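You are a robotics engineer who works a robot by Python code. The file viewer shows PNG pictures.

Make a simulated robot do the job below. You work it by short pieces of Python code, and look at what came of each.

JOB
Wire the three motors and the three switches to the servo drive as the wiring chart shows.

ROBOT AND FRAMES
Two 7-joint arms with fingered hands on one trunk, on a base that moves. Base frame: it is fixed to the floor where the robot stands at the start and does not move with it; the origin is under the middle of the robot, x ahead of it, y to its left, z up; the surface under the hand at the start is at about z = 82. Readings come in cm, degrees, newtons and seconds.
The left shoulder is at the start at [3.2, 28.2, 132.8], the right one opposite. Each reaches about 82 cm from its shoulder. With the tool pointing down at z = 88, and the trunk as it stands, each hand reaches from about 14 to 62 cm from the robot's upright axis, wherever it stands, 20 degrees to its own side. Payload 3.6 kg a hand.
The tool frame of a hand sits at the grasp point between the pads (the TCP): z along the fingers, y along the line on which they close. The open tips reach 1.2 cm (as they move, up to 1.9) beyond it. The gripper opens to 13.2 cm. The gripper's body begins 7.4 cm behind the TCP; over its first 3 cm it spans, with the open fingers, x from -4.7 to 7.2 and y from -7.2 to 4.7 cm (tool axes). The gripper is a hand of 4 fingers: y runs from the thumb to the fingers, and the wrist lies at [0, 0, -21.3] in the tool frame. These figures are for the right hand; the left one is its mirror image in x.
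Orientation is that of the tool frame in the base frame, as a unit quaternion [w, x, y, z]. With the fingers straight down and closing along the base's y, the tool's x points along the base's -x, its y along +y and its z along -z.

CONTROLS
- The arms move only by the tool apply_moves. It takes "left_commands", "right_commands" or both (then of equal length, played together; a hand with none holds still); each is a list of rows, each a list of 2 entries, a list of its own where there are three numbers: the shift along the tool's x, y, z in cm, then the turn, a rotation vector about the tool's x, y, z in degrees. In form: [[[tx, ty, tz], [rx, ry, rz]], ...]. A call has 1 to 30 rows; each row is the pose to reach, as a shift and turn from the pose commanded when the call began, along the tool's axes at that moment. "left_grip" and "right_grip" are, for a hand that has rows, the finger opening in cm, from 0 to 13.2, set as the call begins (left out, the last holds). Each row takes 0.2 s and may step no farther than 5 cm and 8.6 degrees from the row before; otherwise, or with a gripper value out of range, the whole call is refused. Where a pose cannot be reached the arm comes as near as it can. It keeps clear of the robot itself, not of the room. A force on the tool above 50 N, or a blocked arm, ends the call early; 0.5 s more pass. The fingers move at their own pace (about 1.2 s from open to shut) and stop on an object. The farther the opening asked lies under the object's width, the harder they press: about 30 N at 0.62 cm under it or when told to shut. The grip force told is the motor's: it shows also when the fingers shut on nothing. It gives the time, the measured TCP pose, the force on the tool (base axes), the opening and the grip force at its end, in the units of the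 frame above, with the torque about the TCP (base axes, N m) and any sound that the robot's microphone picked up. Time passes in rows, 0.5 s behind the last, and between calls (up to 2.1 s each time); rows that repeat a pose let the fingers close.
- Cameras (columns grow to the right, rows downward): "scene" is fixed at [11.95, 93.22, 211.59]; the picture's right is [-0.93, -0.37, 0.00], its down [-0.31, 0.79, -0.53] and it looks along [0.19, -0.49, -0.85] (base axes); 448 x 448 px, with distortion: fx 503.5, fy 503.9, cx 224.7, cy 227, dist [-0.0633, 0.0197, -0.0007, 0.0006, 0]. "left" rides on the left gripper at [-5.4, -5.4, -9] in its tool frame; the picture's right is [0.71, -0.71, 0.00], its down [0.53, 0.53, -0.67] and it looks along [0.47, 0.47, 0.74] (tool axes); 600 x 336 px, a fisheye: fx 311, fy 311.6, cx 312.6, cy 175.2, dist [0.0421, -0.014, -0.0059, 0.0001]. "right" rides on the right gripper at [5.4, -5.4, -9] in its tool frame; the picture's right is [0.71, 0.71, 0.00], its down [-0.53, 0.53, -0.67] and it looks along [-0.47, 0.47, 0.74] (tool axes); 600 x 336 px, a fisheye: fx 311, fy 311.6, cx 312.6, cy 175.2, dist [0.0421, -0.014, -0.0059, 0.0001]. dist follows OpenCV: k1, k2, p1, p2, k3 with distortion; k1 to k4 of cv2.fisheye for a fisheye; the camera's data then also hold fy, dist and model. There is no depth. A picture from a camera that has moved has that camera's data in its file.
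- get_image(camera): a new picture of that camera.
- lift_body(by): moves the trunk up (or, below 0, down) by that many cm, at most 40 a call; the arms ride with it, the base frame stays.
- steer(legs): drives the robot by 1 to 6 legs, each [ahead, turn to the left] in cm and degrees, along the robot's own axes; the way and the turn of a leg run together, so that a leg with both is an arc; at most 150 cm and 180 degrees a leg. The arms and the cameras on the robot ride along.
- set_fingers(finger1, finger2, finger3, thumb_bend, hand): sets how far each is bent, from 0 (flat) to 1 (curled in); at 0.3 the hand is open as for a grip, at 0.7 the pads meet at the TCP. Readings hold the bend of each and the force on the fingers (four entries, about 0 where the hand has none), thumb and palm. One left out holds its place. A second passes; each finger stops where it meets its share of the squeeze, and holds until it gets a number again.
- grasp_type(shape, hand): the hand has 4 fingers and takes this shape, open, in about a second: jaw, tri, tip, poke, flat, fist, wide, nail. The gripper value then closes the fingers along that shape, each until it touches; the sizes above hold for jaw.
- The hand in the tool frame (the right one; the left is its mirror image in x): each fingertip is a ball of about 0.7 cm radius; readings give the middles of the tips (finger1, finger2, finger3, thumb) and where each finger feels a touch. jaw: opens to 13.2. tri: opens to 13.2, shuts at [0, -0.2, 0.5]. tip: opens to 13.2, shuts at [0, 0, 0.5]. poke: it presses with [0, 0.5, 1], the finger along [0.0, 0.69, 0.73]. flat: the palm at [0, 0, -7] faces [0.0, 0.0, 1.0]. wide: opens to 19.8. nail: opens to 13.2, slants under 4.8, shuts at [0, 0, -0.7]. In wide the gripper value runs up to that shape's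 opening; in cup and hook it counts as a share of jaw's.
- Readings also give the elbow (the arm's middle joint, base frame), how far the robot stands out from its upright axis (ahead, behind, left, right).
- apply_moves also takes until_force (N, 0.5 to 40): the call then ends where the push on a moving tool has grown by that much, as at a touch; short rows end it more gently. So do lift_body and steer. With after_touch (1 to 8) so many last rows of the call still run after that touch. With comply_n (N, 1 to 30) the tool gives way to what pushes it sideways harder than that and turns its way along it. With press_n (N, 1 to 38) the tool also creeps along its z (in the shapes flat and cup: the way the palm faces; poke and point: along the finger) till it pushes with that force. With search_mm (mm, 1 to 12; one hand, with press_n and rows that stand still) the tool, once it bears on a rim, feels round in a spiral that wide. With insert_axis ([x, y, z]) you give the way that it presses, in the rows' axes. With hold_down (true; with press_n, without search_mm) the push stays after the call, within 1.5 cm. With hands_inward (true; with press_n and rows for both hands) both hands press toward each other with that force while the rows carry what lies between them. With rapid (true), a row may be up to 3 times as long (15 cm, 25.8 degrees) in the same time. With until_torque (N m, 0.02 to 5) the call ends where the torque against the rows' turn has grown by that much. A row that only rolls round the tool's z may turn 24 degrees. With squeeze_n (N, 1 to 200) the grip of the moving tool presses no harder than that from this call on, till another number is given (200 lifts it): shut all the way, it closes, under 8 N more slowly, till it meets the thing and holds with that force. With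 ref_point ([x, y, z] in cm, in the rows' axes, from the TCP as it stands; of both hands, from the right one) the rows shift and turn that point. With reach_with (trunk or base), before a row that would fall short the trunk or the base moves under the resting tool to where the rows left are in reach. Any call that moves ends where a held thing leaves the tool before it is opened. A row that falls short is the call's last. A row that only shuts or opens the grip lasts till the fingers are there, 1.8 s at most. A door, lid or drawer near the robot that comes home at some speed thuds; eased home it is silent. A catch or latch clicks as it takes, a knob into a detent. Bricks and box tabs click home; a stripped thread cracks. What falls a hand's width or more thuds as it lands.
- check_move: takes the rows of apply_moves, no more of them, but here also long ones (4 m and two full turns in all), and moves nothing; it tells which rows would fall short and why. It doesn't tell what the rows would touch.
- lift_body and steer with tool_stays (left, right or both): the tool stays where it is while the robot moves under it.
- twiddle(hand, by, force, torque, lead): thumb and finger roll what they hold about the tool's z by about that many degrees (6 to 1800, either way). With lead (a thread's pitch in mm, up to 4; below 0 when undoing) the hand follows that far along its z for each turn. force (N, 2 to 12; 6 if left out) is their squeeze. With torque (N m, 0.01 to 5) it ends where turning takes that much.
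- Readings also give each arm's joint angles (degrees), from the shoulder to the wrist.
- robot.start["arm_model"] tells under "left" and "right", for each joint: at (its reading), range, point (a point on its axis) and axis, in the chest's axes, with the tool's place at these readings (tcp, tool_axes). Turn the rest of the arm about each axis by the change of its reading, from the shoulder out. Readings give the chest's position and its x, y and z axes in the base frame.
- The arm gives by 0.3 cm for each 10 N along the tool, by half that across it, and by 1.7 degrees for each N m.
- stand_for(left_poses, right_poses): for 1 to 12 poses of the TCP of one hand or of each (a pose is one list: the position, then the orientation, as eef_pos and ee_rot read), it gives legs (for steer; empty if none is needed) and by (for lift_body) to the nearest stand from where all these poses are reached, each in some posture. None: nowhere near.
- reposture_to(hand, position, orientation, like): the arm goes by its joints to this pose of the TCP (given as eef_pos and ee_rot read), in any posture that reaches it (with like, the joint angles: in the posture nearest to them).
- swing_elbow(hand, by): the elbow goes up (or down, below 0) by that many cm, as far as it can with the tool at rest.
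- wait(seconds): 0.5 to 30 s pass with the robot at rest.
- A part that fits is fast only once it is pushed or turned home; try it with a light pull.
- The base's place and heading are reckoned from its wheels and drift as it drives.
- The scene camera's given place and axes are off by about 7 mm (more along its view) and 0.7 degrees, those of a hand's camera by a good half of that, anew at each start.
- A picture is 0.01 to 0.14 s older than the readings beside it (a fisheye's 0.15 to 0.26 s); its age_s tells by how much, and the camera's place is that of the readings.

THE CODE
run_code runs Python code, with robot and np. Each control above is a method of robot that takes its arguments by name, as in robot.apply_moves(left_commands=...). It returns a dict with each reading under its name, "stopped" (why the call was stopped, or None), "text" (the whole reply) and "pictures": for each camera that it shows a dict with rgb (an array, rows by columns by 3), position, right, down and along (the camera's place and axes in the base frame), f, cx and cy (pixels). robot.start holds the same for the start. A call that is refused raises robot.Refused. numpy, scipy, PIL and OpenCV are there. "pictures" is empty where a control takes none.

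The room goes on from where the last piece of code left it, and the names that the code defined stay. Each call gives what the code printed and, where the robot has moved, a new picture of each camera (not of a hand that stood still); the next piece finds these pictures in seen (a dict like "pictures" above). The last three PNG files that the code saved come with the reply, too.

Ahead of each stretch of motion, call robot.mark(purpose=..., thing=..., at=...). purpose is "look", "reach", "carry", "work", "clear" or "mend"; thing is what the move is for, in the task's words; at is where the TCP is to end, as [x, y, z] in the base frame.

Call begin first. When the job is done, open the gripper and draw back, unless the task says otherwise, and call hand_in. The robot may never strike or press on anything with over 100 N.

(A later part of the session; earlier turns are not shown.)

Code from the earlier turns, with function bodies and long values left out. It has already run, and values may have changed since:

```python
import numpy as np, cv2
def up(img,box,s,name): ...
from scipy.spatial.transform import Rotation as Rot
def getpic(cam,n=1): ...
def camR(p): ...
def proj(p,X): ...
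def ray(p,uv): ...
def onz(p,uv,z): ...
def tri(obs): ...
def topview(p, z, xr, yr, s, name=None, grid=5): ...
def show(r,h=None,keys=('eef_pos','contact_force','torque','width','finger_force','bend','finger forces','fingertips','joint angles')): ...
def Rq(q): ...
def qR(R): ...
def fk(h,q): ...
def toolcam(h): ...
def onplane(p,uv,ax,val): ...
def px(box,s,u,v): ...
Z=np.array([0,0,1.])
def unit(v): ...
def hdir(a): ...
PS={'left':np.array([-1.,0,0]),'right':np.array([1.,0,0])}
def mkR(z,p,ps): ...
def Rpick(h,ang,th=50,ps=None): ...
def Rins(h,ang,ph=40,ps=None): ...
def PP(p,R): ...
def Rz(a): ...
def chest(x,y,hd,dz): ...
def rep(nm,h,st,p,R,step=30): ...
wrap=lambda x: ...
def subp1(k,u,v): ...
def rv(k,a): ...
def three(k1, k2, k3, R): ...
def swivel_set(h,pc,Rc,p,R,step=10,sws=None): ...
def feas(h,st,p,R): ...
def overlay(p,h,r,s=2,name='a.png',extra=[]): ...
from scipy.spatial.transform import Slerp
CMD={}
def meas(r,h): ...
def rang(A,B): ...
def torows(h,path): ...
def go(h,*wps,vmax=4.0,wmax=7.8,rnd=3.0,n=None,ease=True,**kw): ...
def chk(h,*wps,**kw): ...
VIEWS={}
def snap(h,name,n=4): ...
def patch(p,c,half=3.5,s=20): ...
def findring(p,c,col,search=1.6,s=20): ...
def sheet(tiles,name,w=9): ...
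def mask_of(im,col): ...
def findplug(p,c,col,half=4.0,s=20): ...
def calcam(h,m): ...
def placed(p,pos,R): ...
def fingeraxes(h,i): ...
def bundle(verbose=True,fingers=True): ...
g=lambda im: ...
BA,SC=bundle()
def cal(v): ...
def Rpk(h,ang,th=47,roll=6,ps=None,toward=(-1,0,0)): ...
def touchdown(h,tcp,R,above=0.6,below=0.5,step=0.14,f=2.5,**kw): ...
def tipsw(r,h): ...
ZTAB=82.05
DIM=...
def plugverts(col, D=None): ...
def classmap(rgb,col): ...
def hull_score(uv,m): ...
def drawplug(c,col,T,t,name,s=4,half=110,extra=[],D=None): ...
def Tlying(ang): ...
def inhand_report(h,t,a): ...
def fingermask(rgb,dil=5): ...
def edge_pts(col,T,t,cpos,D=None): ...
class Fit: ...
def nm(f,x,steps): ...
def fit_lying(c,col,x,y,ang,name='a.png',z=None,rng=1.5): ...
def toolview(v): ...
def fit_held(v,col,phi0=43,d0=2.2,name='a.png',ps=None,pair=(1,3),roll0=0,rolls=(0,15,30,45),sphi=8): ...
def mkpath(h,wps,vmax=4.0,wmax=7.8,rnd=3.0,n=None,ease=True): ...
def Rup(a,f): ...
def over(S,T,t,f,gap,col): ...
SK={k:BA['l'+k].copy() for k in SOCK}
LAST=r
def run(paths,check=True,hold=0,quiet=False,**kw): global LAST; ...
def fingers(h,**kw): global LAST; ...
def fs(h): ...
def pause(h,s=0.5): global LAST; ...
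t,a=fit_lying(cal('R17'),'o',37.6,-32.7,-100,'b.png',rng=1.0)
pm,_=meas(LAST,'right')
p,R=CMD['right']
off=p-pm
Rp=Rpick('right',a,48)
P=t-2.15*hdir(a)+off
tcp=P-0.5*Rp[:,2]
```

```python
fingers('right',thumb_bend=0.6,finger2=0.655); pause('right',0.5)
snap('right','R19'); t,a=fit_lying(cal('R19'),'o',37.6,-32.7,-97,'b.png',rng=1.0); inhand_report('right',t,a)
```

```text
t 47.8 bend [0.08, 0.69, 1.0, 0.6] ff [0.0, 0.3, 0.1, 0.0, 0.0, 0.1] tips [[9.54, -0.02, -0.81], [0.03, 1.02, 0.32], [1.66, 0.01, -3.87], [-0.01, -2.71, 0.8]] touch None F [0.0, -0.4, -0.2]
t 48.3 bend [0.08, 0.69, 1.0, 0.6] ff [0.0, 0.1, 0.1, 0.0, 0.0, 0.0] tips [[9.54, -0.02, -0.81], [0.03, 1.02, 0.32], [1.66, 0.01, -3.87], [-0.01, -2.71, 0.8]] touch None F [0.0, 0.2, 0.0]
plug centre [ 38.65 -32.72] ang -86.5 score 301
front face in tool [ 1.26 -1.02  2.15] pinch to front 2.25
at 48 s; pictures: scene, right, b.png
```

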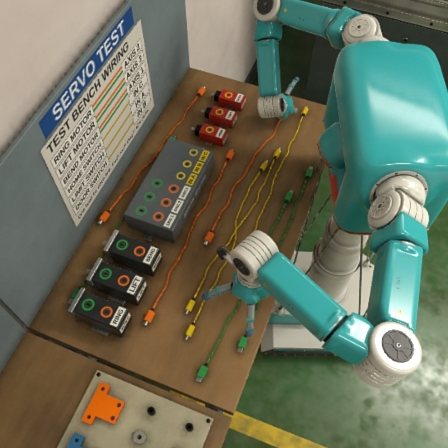

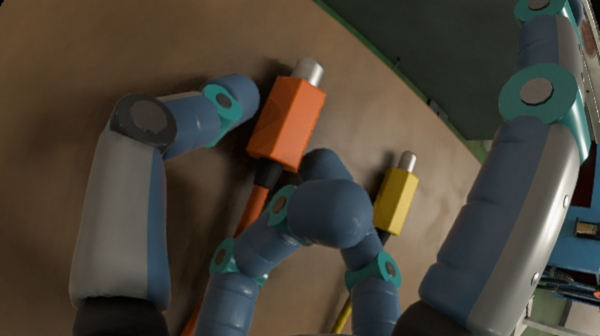

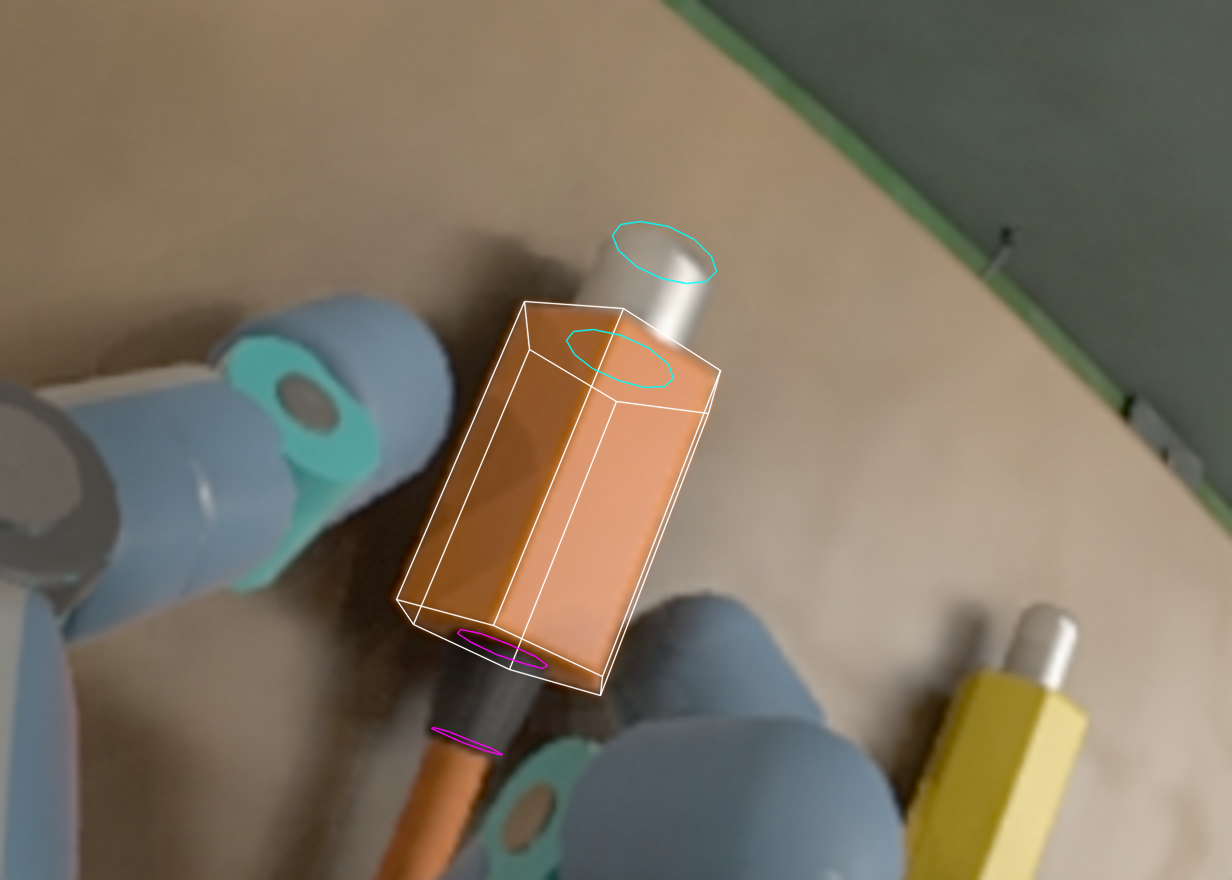

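```python
pm,_=meas(LAST,'right'); p,R=CMD['right']; off=p-pm
Rp=Rpick('right',a-1,48); P=t-2.15*hdir(a)+off; tcp=P-0.5*Rp[:,2]+0.6*Rp[:,1]; tcp[2]=p[2]-0.05
r=go('right',(tcp,Rp),n=2,ease=False)
fingers('right',thumb_bend=0.78,finger2=0.78); pause('right',0.5)
snap('right','R20'); up(g(VIEWS['R20']['rgbf']),(80,40,520,300),3.5,'a.png')
```

```text
right at [ 37.8  -31.77  83.51] err [-0.06  0.02  0.05] ang 0.32 F [0.8, 0.1, 0.1] elbow [47.54, -35.84, 116.28] q [66.5, 55.2, -116.5, 127.6, 65.8, -98.4, -64.8]
t 50.0 bend [0.08, 0.69, 1.0, 0.33] ff [0.0, 10.9, 0.0, 0.0, 12.8, 0.0] tips [[9.54, -0.02, -0.81], [0.03, 1.02, 0.32], [1.66, 0.01, -3.87], [-0.05, -1.85, 0.9]] touch [None, [-0.09, 0.58, 0.48], None, [0.07, -1.37, 0.91]] F [0.8, 1.1, 2.8]
t 50.5 bend [0.08, 0.69, 1.0, 0.33] ff [0.0, 11.0, 0.0, 0.0, 12.7, 0.0] tips [[9.54, -0.02, -0.81], [0.03, 1.02, 0.32], [1.66, 0.01, -3.87], [-0.05, -1.85, 0.9]] touch [None, [-0.11, 0.69, 0.48], None, [0.02, -1.44, 0.87]] F [1.7, -0.7, 2.8]
at 51 s; pictures: scene, right, a.png
```

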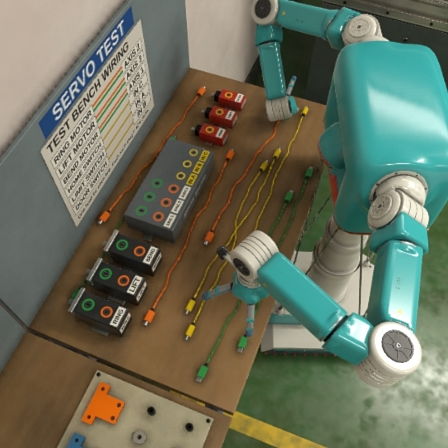

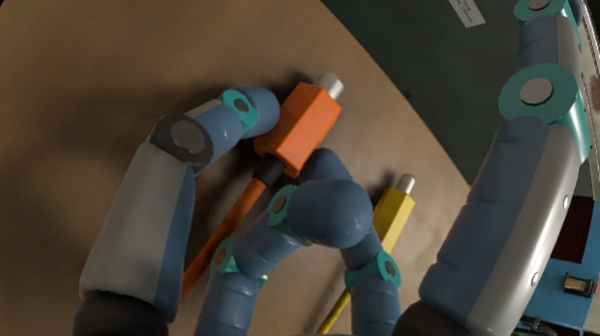

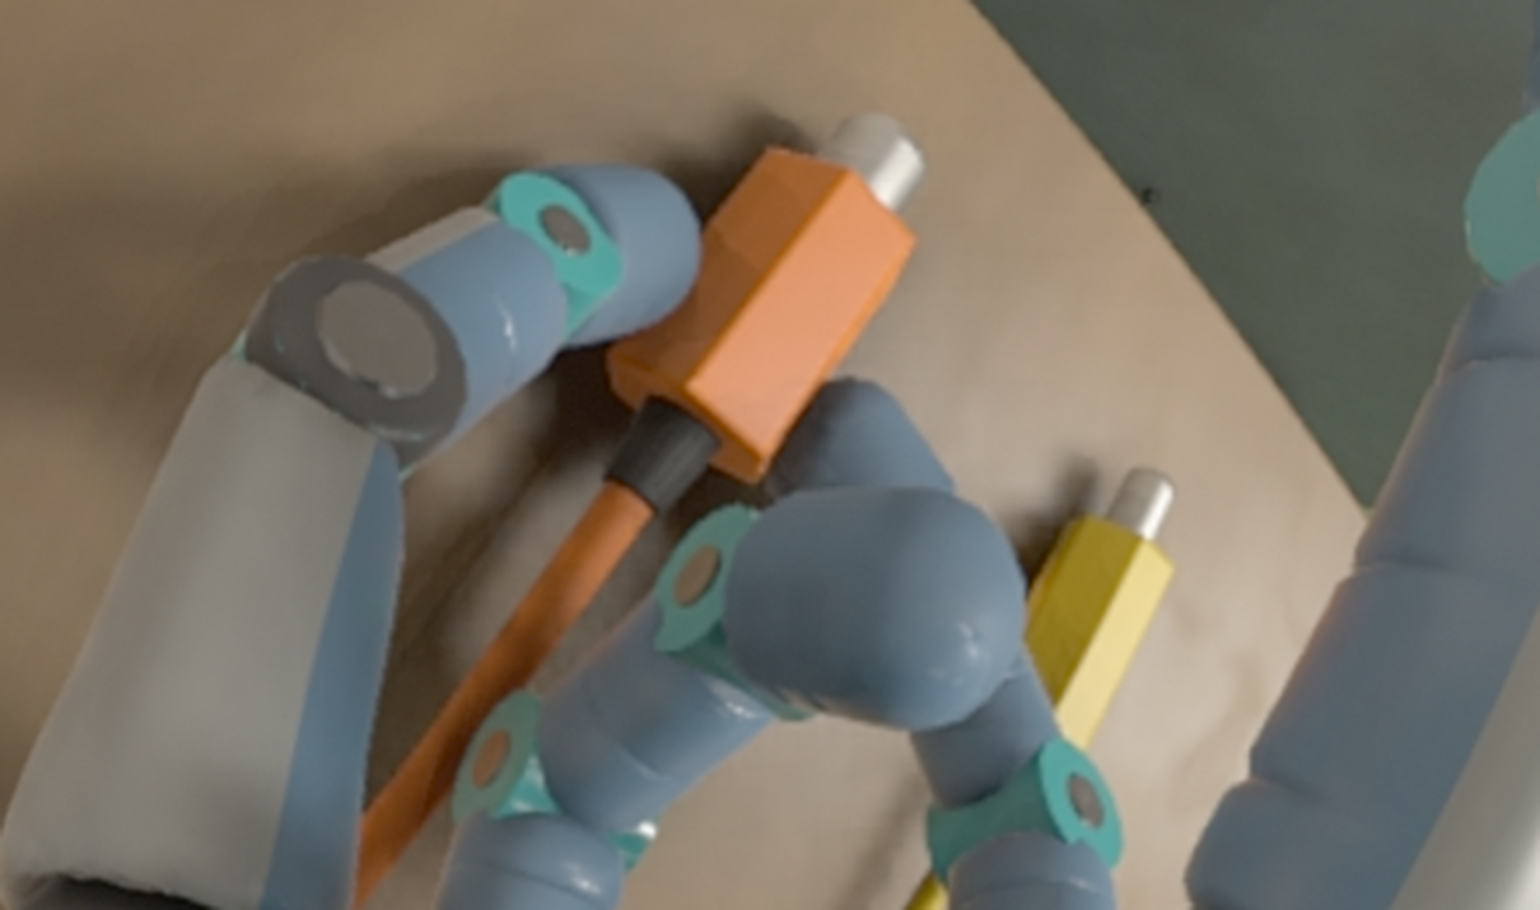

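```python
def fit_held(v,col,phi0=42,d0=2.2,name='a.png',ps=None,pair=(1,3),rolls=(0,30),sphi=8,x0=None,yaw0=0):
    V=VIEWS[v]; h=V['hand']; c=toolview(v); F=Fit(c,col); ps=PS[h] if ps is None else np.array(ps,float); lat=np.cross(Z,ps)
    mid=V['tips'][list(pair)].mean(0)+[0,0,0.1]
    def pose(x):
        ph,yw,ro=x[3]*10,x[4]*10,x[5]*20
        a0=np.sin(np.radians(ph))*ps+np.cos(np.radians(ph))*Z; n=np.cross(a0,lat); a=rv(n,yw)@a0; l=rv(n,yw)@lat
        T=np.array([l,n,a]).T@Rz(ro); return T,mid+lat*x[0]+n*x[1]+a*x[2]
    pri=lambda x:1.5*((x[0]/.08)**2+(x[1]/.22)**2+((x[2]-d0)/.5)**2+((x[3]*10-phi0)/sphi)**2+((x[4]*10-yaw0)/7)**2+((x[5]*20/8)**2 if col=='g' else 0))
    def f0(x): T,t=pose(x); return pri(x)-hull_score(proj(c,F.V@T.T+t),F.m)/25
    xs,_=nm(f0,[0,0,d0,phi0/10,yaw0/10,0] if x0 is None else x0,[.06,.15,.2,.8,.6,.5])
    best=None
    for ro in ((0,20,40) if col!='g' else (0,)):
        x=xs.copy(); x[5]+=ro/20
        x,fv=nm(lambda x:pri(x)-F.score(*pose(x),2.0),x,[.06,.12,.15,.3,.3,.3])
        if best is None or fv<best[1]: best=(x,fv)
    x,fv=nm(lambda x:pri(x)-F.score(*pose(x),0.8),best[0],[.04,.08,.1,.2,.2,.2])
    T,t=pose(x); drawplug(c,col,T,t,name)
    print('held: lat %.2f norm %.2f front %.2f phi %.1f yaw %.1f roll %.0f score %.0f'%(x[0],x[1],x[2],x[3]*10,x[4]*10,x[5]*20,-fv),'t',t.round(2),'a',T[:,2].round(3))
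    return T,t,x
Th,th_,xh=fit_held('R20','o',name='a.png')
robot.mark(purpose='carry',thing='orange plug to AXIS 1',at=[57.5,27.5,91.6])
pI,RI=over(SK['o1'],Th,th_,18,2.0,'o'); print(pI)
p,R=CMD['right']; Rm=Slerp([0,1],Rot.from_matrix([R,RI]))
r=go('right',(p+[0,1,5],R),([43,-15,98],Rm(0.3).as_matrix()),(pI+[-3,-7,4],Rm(0.95).as_matrix()),(pI,RI)); fs('right')
snap('right','R21'); Th,th_,xh=fit_held('R21','o',name='b.png',x0=xh)
```

```text
held: lat 0.14 norm 0.15 front 2.11 phi 41.9 yaw 4.7 roll 2 score 281 t [ 1.28 -0.1   2.38] a [0.665 0.082 0.742]
[57.21496486 28.09010827 94.63421991]
right at [ 41.37 -20.14  94.94] err [-15.84 -48.23   0.31] ang 84.74 F [0.0, -0.6, 0.2] elbow [49.12, -33.04, 125.3] q [84.8, 56.8, -100.6, 134.6, 85.5, -97.1, -52.7]
t 52.2 bend [0.08, 0.74, 1.0, 0.72] ff [0.1, 0.0, 0.0, 0.0, 0.0, 0.0] tips [[9.54, -0.02, -0.81], [-0.01, 0.23, -0.12], [1.66, 0.01, -3.87], [0.0, -0.48, 0.38]] touch None F [0.0, -0.6, 0.2]
held: lat 0.02 norm 0.17 front 2.32 phi 43.0 yaw 4.2 roll 20 score -36 t [1.45 0.06 2.03] a [0.68  0.073 0.73 ]
at 52 s; pictures: scene, right, a.png, b.png
```

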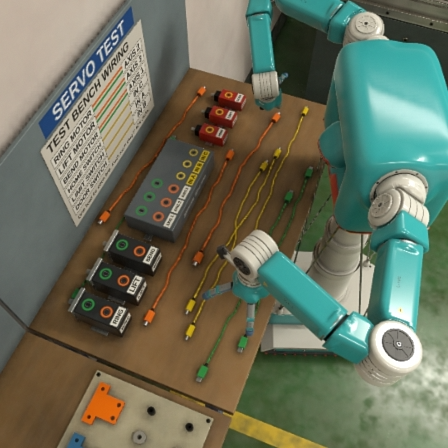

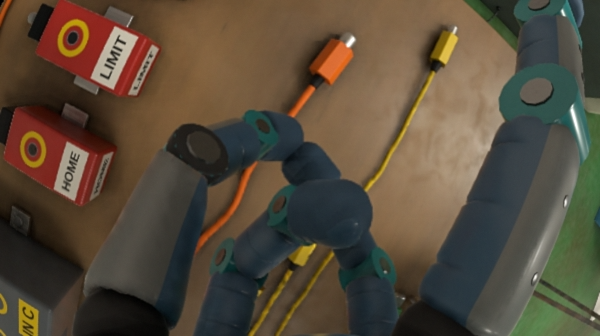

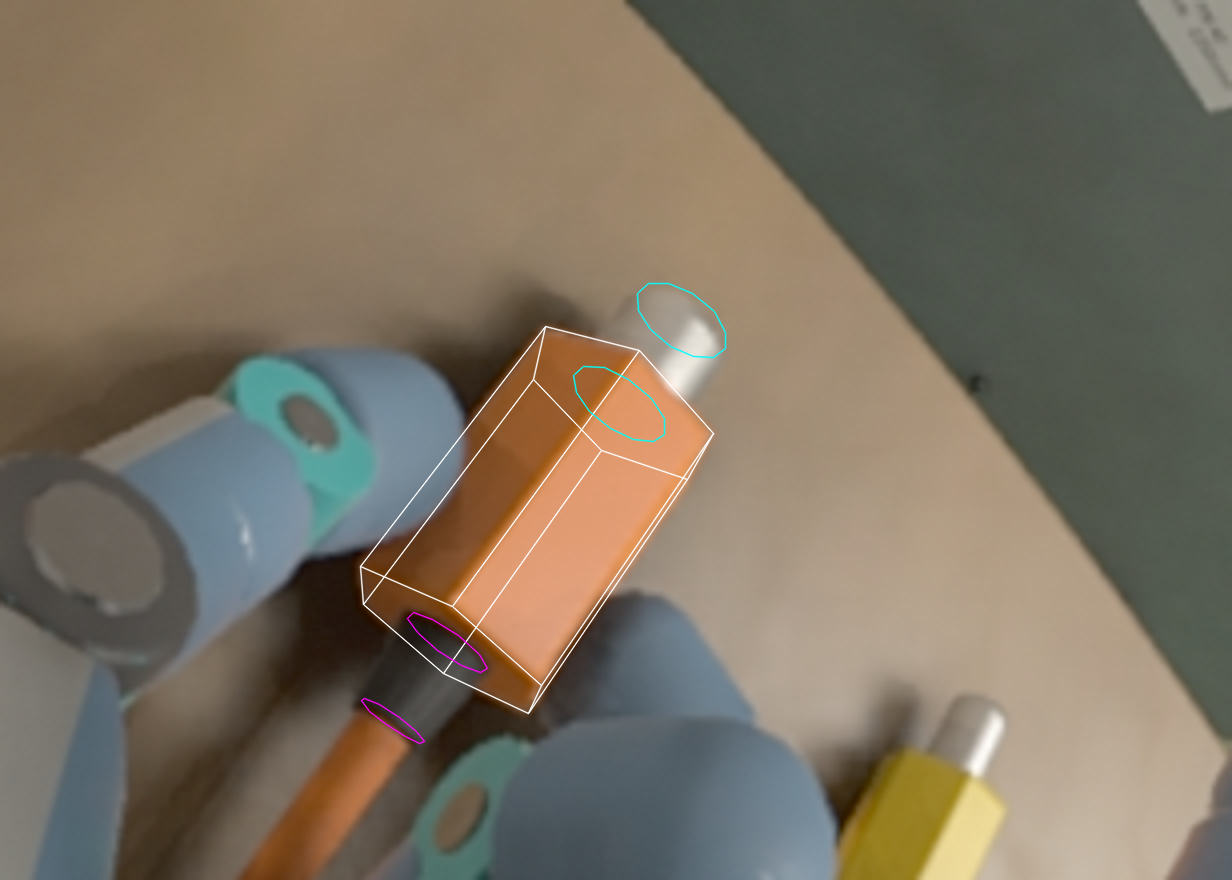

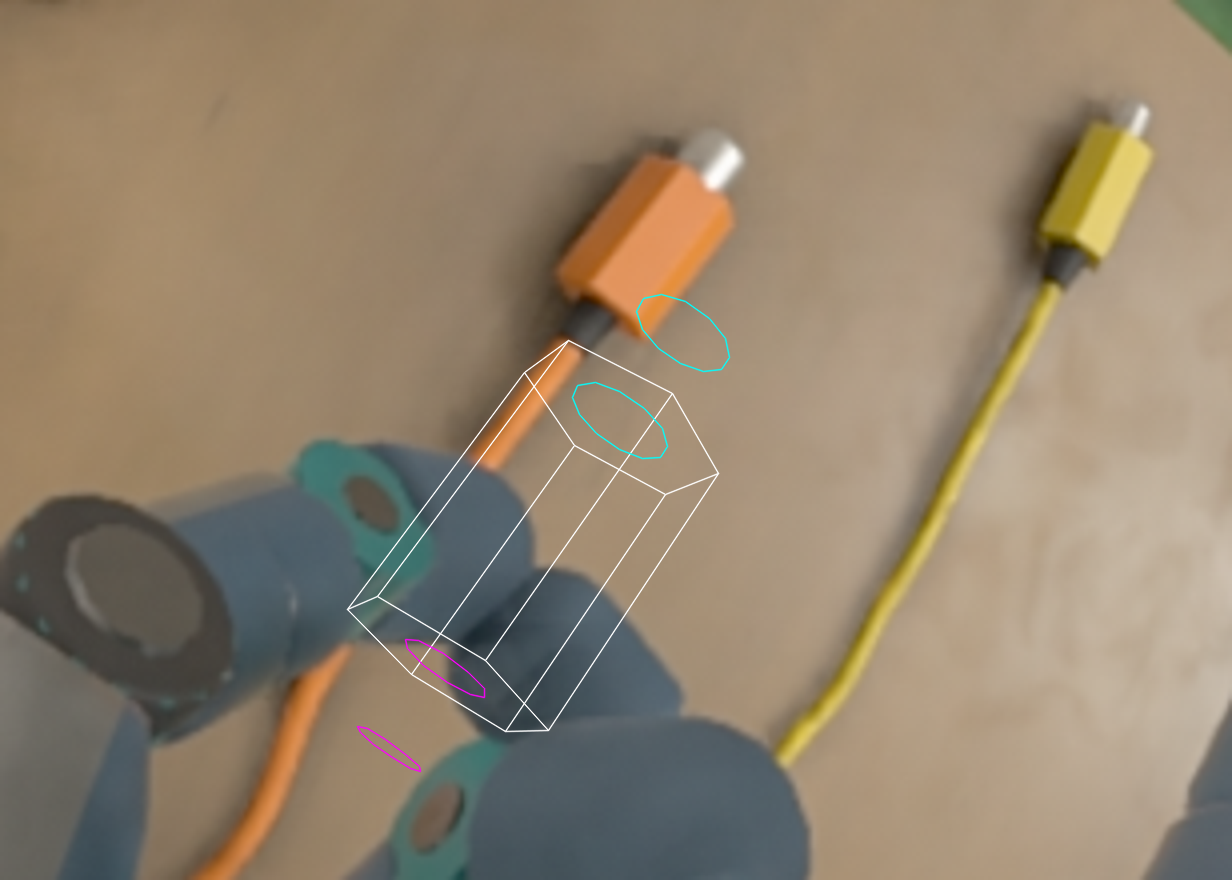

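```python
print(LAST['stopped'])
robot.mark(purpose='mend',thing='right plug of the front orange lead',at=[41,-27,83.6])
fingers('right',thumb_bend=0.55,finger2=0.62); pause('right',0.5)
snap('right','R22'); c=cal('R22'); q=onz(c,(330,60),83.0); print(q)
t,a=fit_lying(c,'o',q[0],q[1],-95,'b.png',rng=1.0)
S5=getpic('scene',6); SC5=dict(SC); SC5['rgb']=S5['rgb']; topview(SC5,82.9,(15,80),(-45,70),13,'c.png')
```

```text
stopped in row 7 (right hand): the held thing left the tool; the commanded pose is now the measured one
t 53.4 bend [0.08, 0.62, 1.0, 0.55] ff [0.0, 0.0, 0.0, 0.0, 0.0, 0.0] tips [[9.54, -0.02, -0.81], [0.01, 2.02, 0.48], [1.66, 0.01, -3.87], [0.03, -3.03, 0.49]] touch None F [0.5, -0.4, 0.3]
t 53.9 bend [0.08, 0.62, 1.0, 0.56] ff [0.1, 0.0, 0.0, 0.0, 0.0, 0.0] tips [[9.54, -0.02, -0.81], [0.01, 2.02, 0.48], [1.66, 0.01, -3.87], [-0.03, -3.08, 0.66]] touch None F [-0.1, 0.5, -0.3]
[ 39.67968081 -27.31744382  83.        ]
plug centre [ 40.07 -25.63] ang -98.4 score 261
at 54 s; pictures: scene, right, b.png, c.png
```

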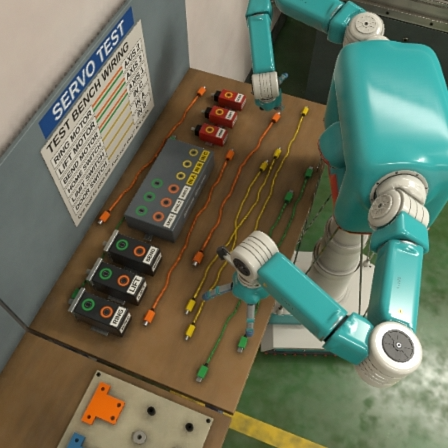

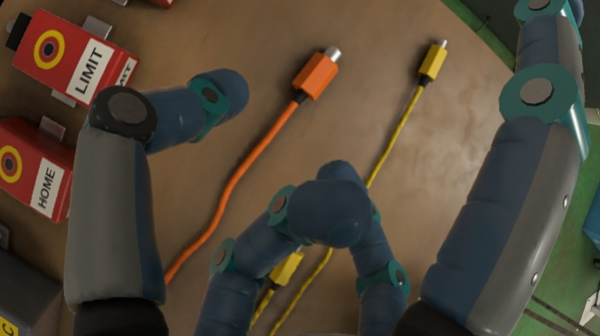

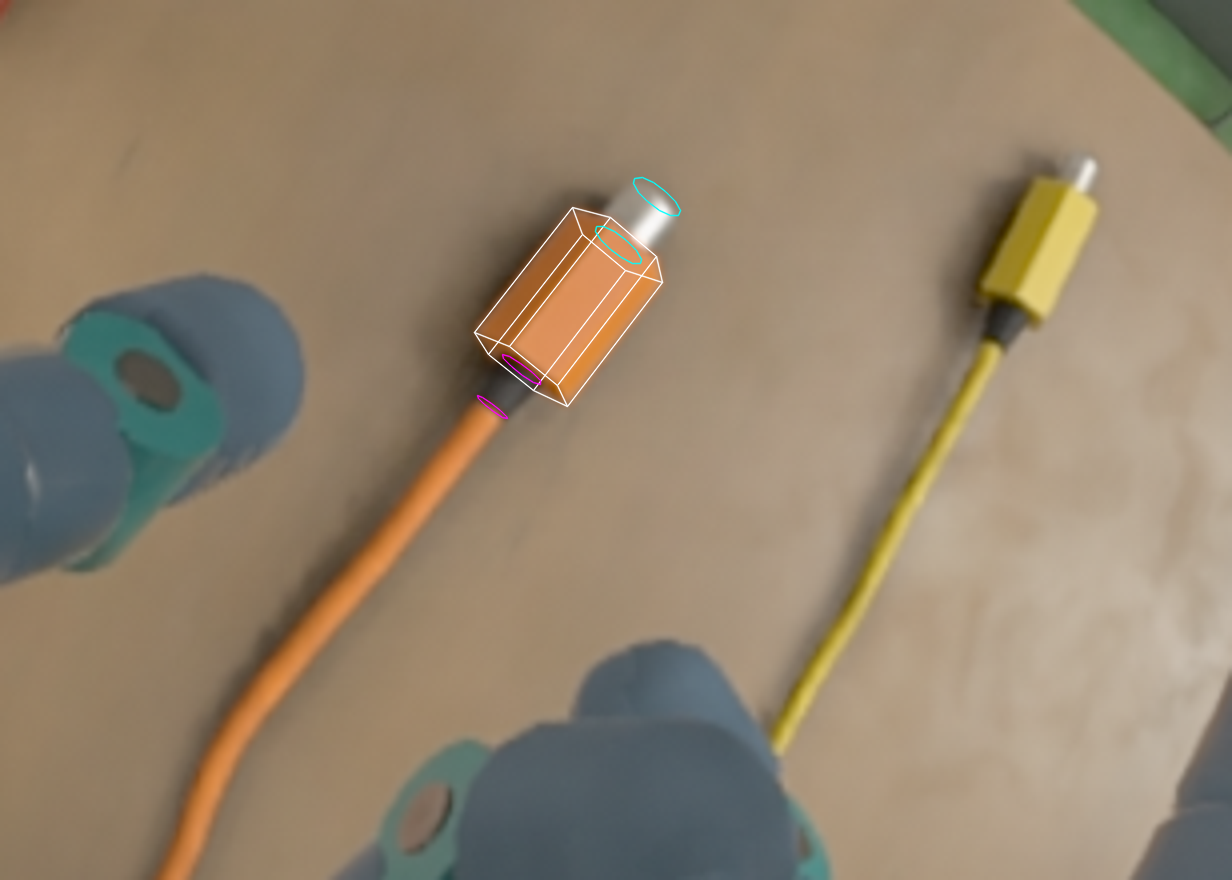

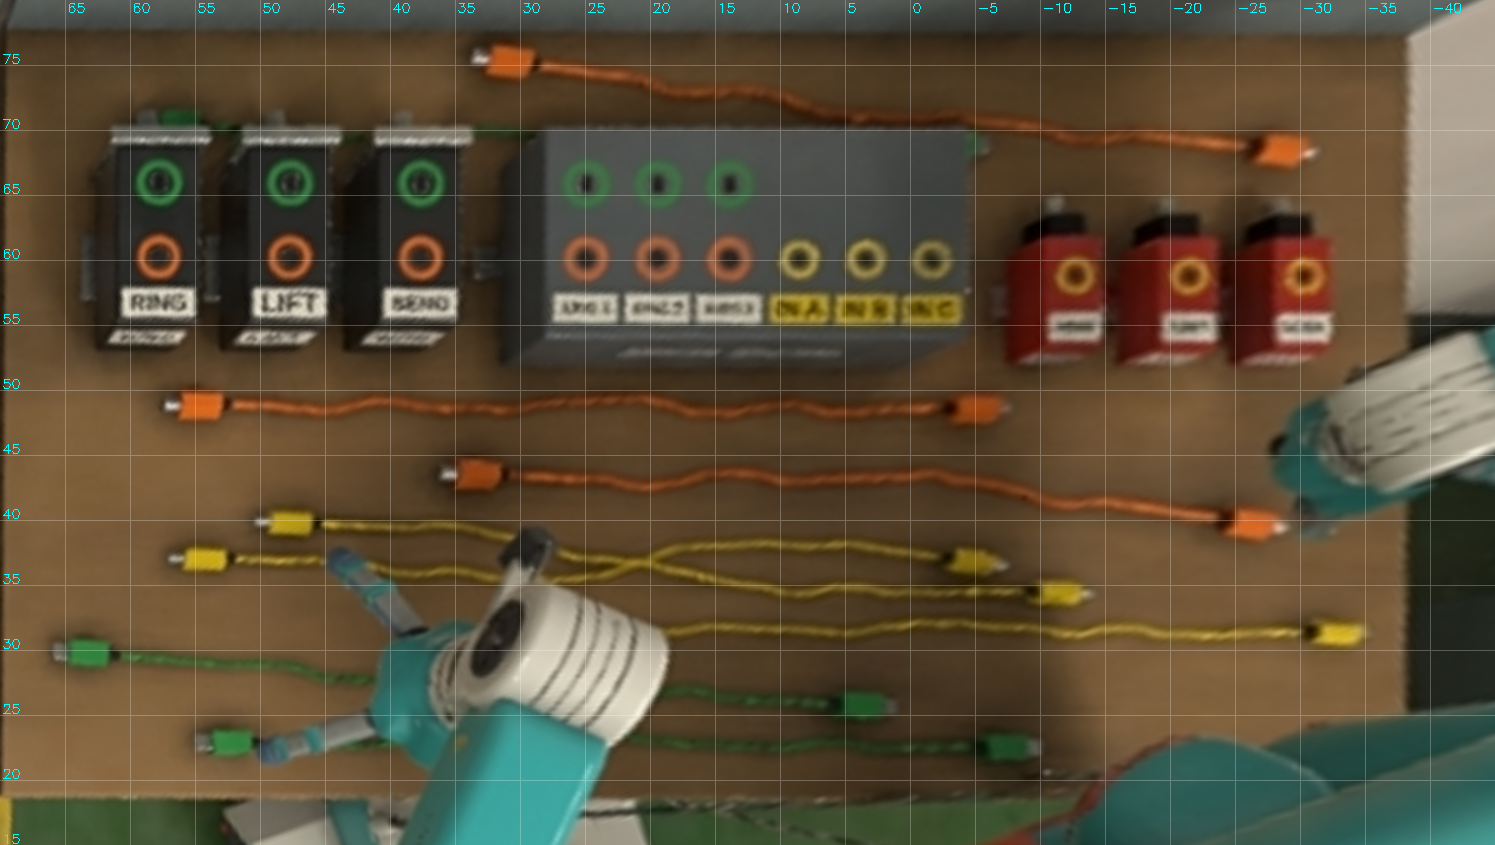

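```python
def pickpose(h,t,a,col,th=48,front=2.2,roll=None,ylat=0.0,r2=2.0,ps=None,low=None):
    """TCP pose with the lower (finger) tip just on the bench and the plug at tool y=ylat"""
    roll={'o':11,'y':6,'g':2}[col] if roll is None else roll
    low=np.array([0,1.,0]) if low is None else np.array(low,float)
    R=Rpick(h,a,th,ps); d=hdir(a); A=rv(d,roll)@R; B=rv(d,-roll)@R; R=A if (A@low)[2]<(B@low)[2] else B
    P=t-front*d; tcp=P-R@(np.array([0,0,0.5])+ylat*low)
    ball=tcp+R@(np.array([0,0,0.8])+r2*low); dz=ZTAB+0.66-ball[2]
    return tcp+[0,0,dz],R
def descend(h,tcp,R,side=None,above=0.5,below=0.45,step=0.13,f=2.0,lift=0.12,**kw):
    wps=[(tcp+[0,0,above],R)]
    if side is not None: wps=[(tcp+[0,0,1.3]+side,R)]+wps
    path=mkpath(h,wps,vmax=0.5,wmax=3,ease=False,rnd=0.3)
    path+=[(tcp+[0,0,z],R) for z in np.arange(above-step,-below-1e-6,-step)]
    path+=[(path[-1][0]+[0,0,lift],R)]
    return run({h:path},until_force=f,after_touch=1,**kw)
tcp,Rp=pickpose('right',t,a,'o'); print(tcp)
r=go('right',(tcp+[0,0,2.6]+0.3*Rp[:,1],Rp),vmax=3,squeeze_n=14)
snap('right','R23'); t,a=fit_lying(cal('R23'),'o',40.07,-25.6,a,'b.png',rng=0.5); inhand_report('right',t,a)
pm,_=meas(LAST,'right'); off=CMD['right'][0]-pm; off[2]=0
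tcp,Rp=pickpose('right',t+off,a,'o'); r=descend('right',tcp,Rp,side=0.3*Rp[:,1]*[1,1,0]); fs('right'); print(tcp)
snap('right','R24'); t,a=fit_lying(cal('R24'),'o',40.07,-25.6,a,'c.png',rng=0.5); inhand_report('right',t,a)
```

```text
[ 40.16047014 -24.58046351  83.61708742]
right at [ 39.9  -24.59  86.09] err [ 0.03 -0.05 -0.07] ang 0.53 F [-0.7, 0.2, 0.1] elbow [49.62, -29.55, 117.04] q [73.3, 45.0, -111.6, 120.5, 79.8, -101.1, -49.7]
plug centre [ 40.08 -25.71] ang -98.2 score 281
front face in tool [-0.57  0.27  3.99] pinch to front 2.27
right at [ 40.05 -24.62  83.46] err [-0.09  0.01  0.13] ang 0.38 F [0.5, -0.3, 0.1] elbow [49.34, -29.18, 115.57] q [70.8, 43.2, -112.8, 116.5, 77.2, -99.4, -51.0]
t 59.0 bend [0.08, 0.6, 1.0, 0.56] ff [0.0, 0.0, 0.1, 0.1, 0.0, 0.1] tips [[9.54, -0.02, -0.81], [-0.03, 2.28, 0.53], [1.66, 0.01, -3.87], [-0.03, -3.08, 0.66]] touch None F [0.5, -0.3, 0.1]
[ 40.14154999 -24.626768    83.61708742]
plug centre [ 40.03 -25.57] ang -99.2 score 303
front face in tool [ 1.3  -0.01  2.14] pinch to front 2.13
at 59 s; pictures: scene, right, b.png, c.png
```

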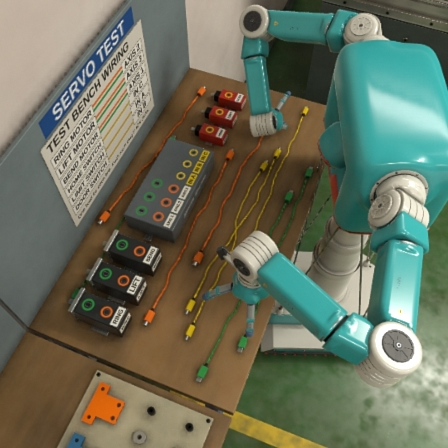

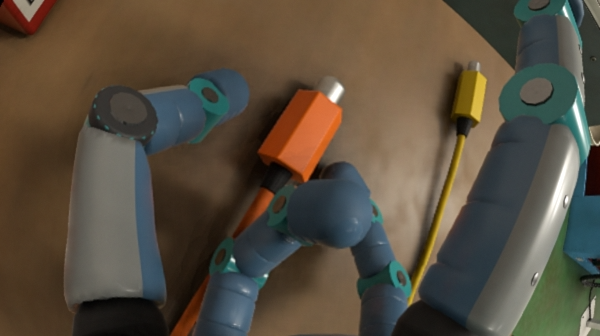

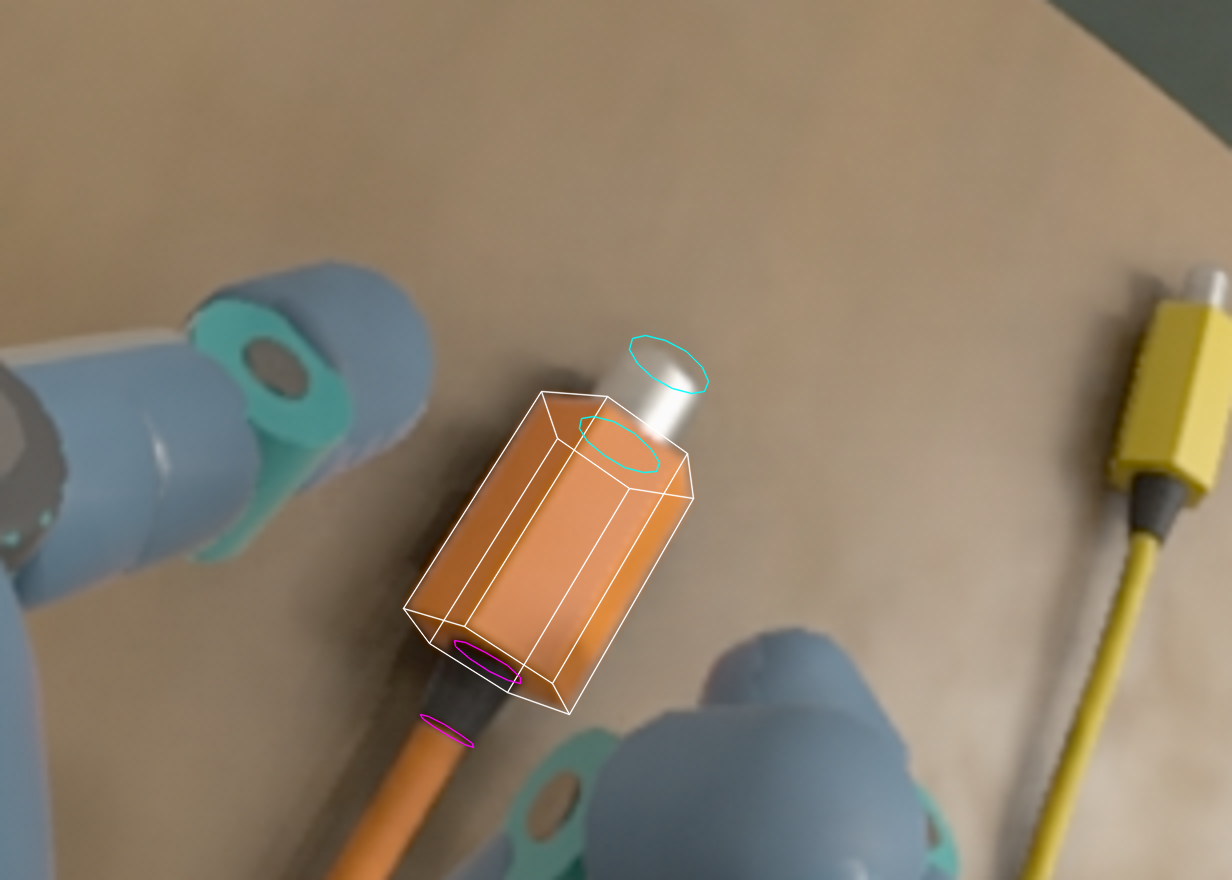

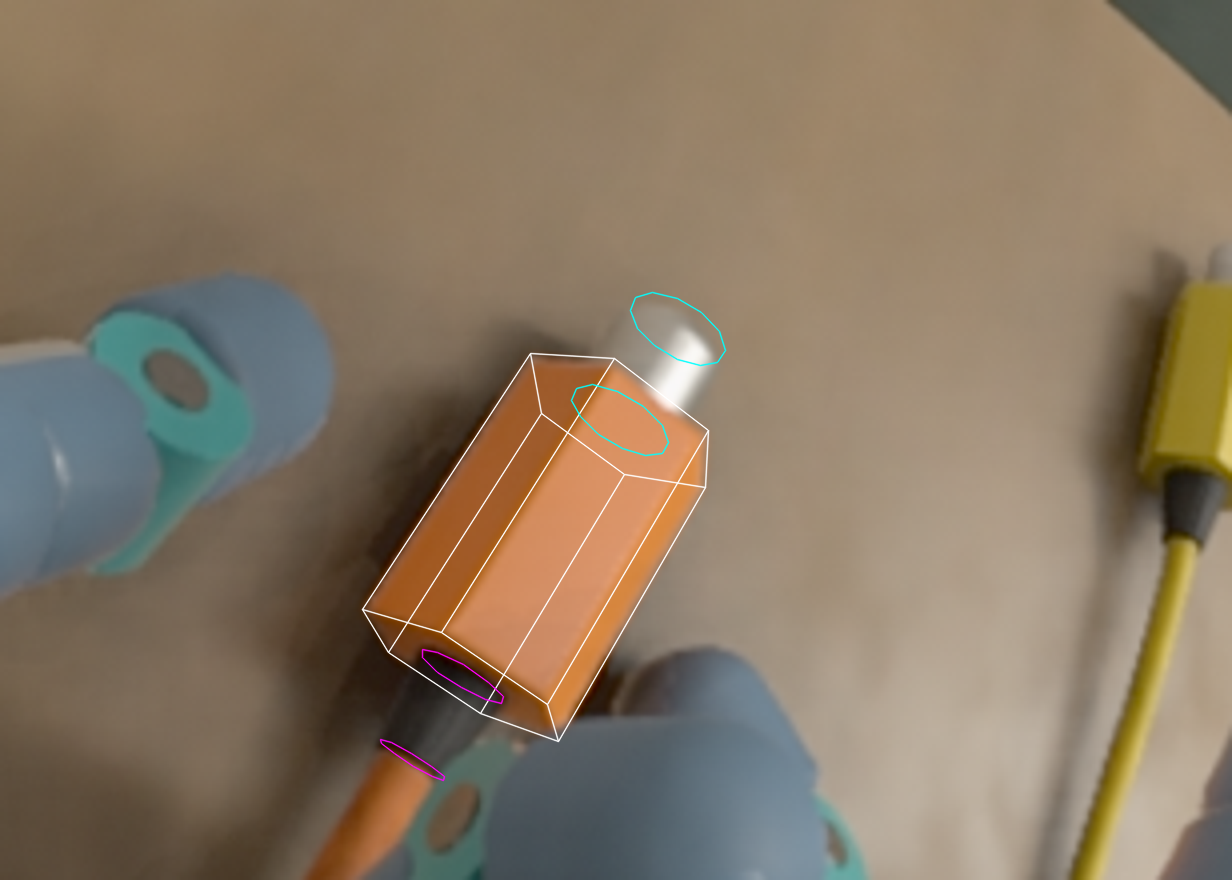

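```python
print(LAST['stopped'])
fingers('right',thumb_bend=0.76,finger2=0.76); pause('right',0.5)
snap('right','R25'); Th,th_,xh=fit_held('R25','o',name='a.png')
```

```text
None
t 60.3 bend [0.08, 0.65, 1.0, 0.7] ff [0.0, 6.8, 0.0, 0.0, 7.6, 0.0] tips [[9.54, -0.02, -0.81], [0.01, 1.54, 0.53], [1.66, 0.01, -3.87], [0.01, -1.4, 0.69]] touch [None, [-0.07, 1.08, 0.62], None, [-0.12, -0.97, 0.76]] F [0.3, -0.8, 2.2]
t 61.0 bend [0.08, 0.64, 1.0, 0.7] ff [0.0, 7.5, 0.1, 0.0, 8.9, 0.1] tips [[9.54, -0.02, -0.81], [-0.02, 1.6, 0.62], [1.66, 0.01, -3.87], [-0.04, -1.33, 0.62]] touch [None, [-0.09, 1.17, 0.62], None, [-0.04, -0.87, 0.79]] F [2.1, -0.9, 2.7]
held: lat 0.02 norm 0.27 front 2.02 phi 41.6 yaw -1.5 roll 50 score 282 t [1.11 0.11 2.41] a [ 0.664 -0.027  0.747]
at 61 s; pictures: scene, right, a.png
```

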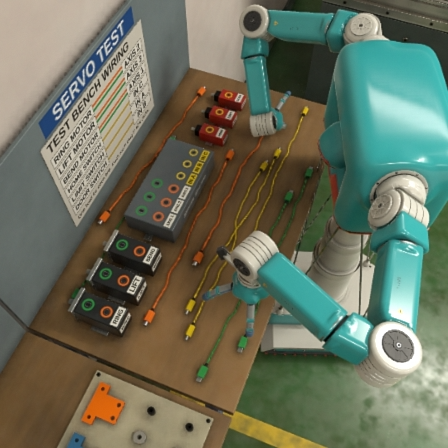

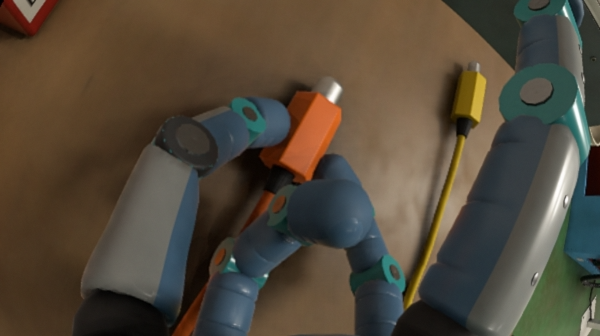

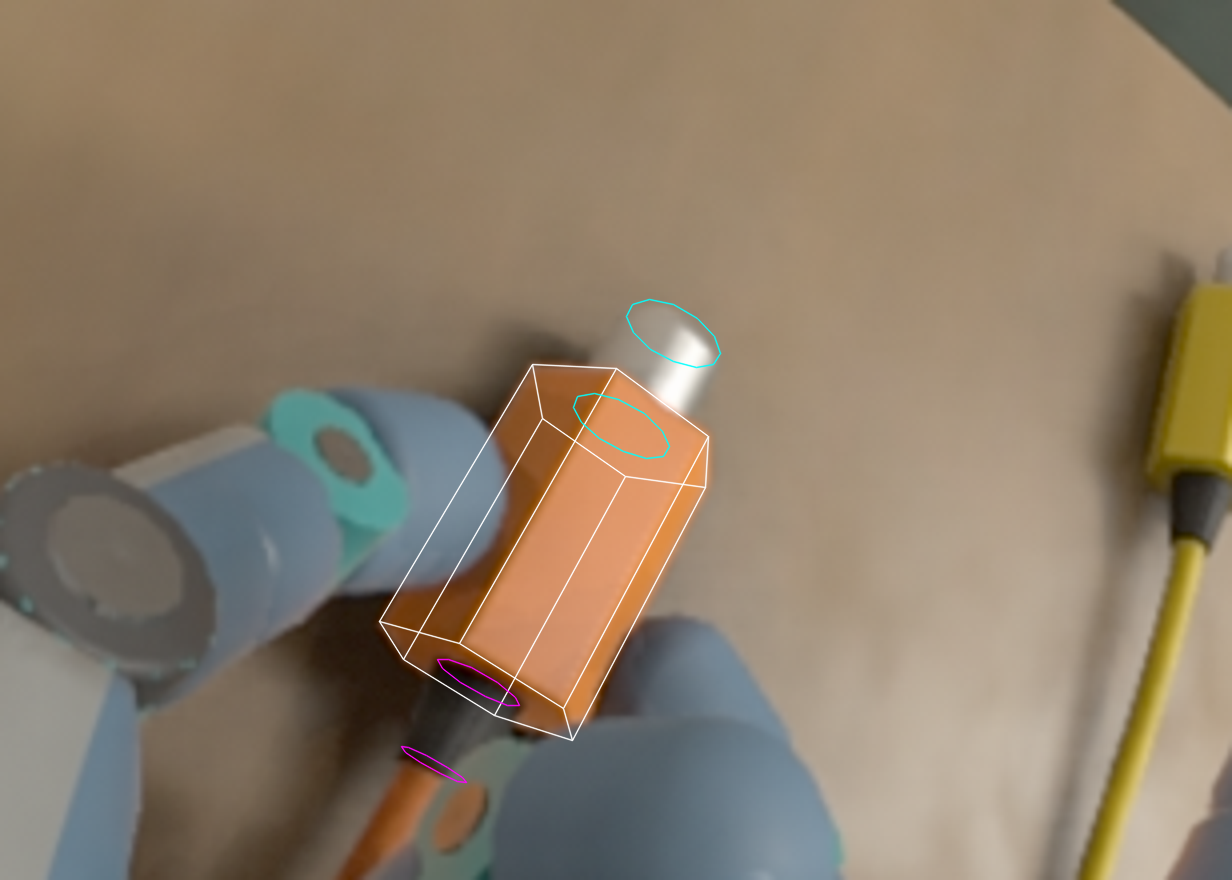

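```python
robot.mark(purpose='carry',thing='orange plug to AXIS 1',at=[57.5,27.5,91.6])
p,R=CMD['right']
r=go('right',(p+[0,0.5,4],R),vmax=1.5); fs('right')
snap('right','R26'); Th,th_,xh=fit_held('R26','o',name='a.png',x0=xh)
```

```text
right at [ 40.21 -24.06  87.66] err [0.1  0.06 0.29] ang 0.27 F [0.6, -0.8, 0.0] elbow [49.9, -28.36, 119.15] q [78.2, 44.8, -113.8, 122.0, 83.3, -99.0, -49.4]
t 62.4 bend [0.08, 0.64, 1.0, 0.7] ff [0.0, 6.8, 0.0, 0.1, 6.7, 0.0] tips [[9.54, -0.02, -0.81], [0.01, 1.71, 0.55], [1.66, 0.01, -3.87], [0.01, -1.1, 0.76]] touch [None, [-0.12, 1.34, 0.69], None, [-0.11, -0.79, 0.77]] F [0.6, -0.8, 0.0]
held: lat 0.01 norm 0.47 front 2.00 phi 45.5 yaw -4.2 roll 52 score 266 t [1.1  0.17 2.48] a [ 0.711 -0.072  0.699]
at 62 s; pictures: scene, right, a.png
```

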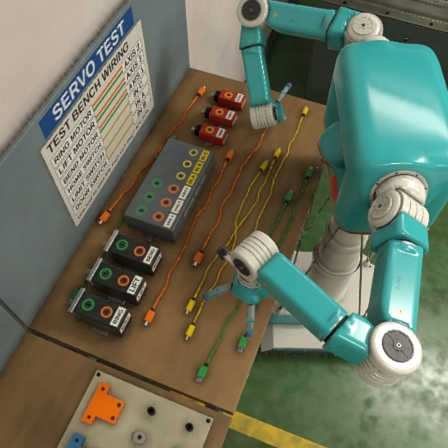

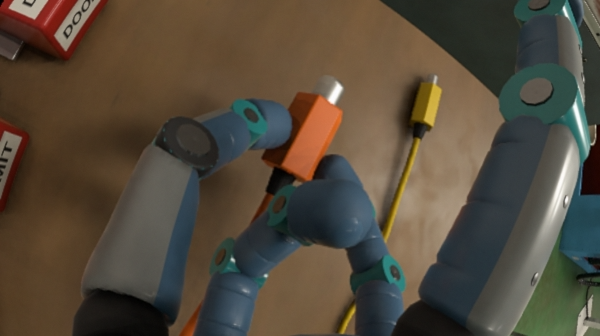

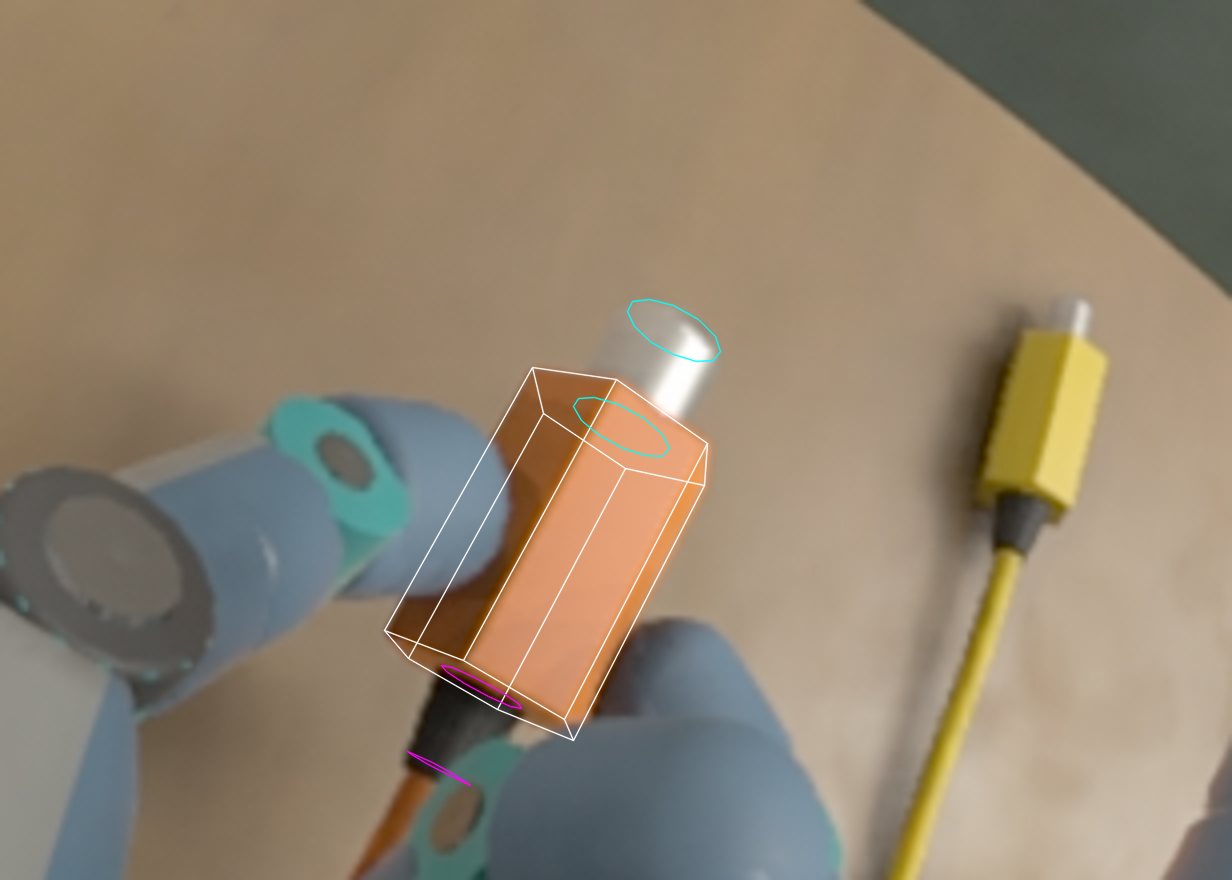

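```python
pause('right',1.0); snap('right','R27')
A=VIEWS['R26']['rgbf']; B=VIEWS['R27']['rgbf']
up(np.hstack([g(A)[50:220,220:400],g(B)[50:220,220:400],np.clip(128+3*(B-A),0,255)[50:220,220:400]]),(0,0,540,170),2.8,'a.png')
# size of the body from the bench pictures
for v,(x,y,a_) in {'R24':(40.03,-25.57,-99.2),'R17':(37.65,-32.76,-96.8),'R23':(40.08,-25.71,-98.2),'R14':(36.97,-32.78,-93.3)}.items():
    c=cal(v); F=Fit(c,'o')
    def f(u):
        DIM['o'].update(L=u[3],R=u[4]); F.V=plugverts('o')[0]; T=Tlying(u[2]*10); return -F.score(T,np.array([u[0],u[1],ZTAB+u[4]*.866])+T[:,2]*u[3]/2,0.8)
    u,_=nm(f,[x,y,a_/10,3.05,1.12],[.05,.05,.1,.05,.03]); print(v,u.round(2))
DIM['o'].update(L=3.05,R=1.12)
```

```text
t 63.5 bend [0.08, 0.64, 1.0, 0.7] ff [0.1, 6.8, 0.0, 0.1, 6.7, 0.0] tips [[9.54, -0.02, -0.81], [0.01, 1.71, 0.55], [1.66, 0.01, -3.87], [0.01, -1.1, 0.76]] touch [None, [-0.06, 1.34, 0.67], None, [-0.14, -0.85, 0.85]] F [0.3, -0.1, -0.3]
R24 [ 40.03 -25.56  -9.89   2.97   1.09]
R17 [ 37.66 -32.76  -9.65   2.98   1.09]
R23 [ 40.08 -25.7   -9.84   2.95   1.09]
R14 [ 36.98 -32.78  -9.31   2.98   1.11]
at 63 s; pictures: scene, a.png
```

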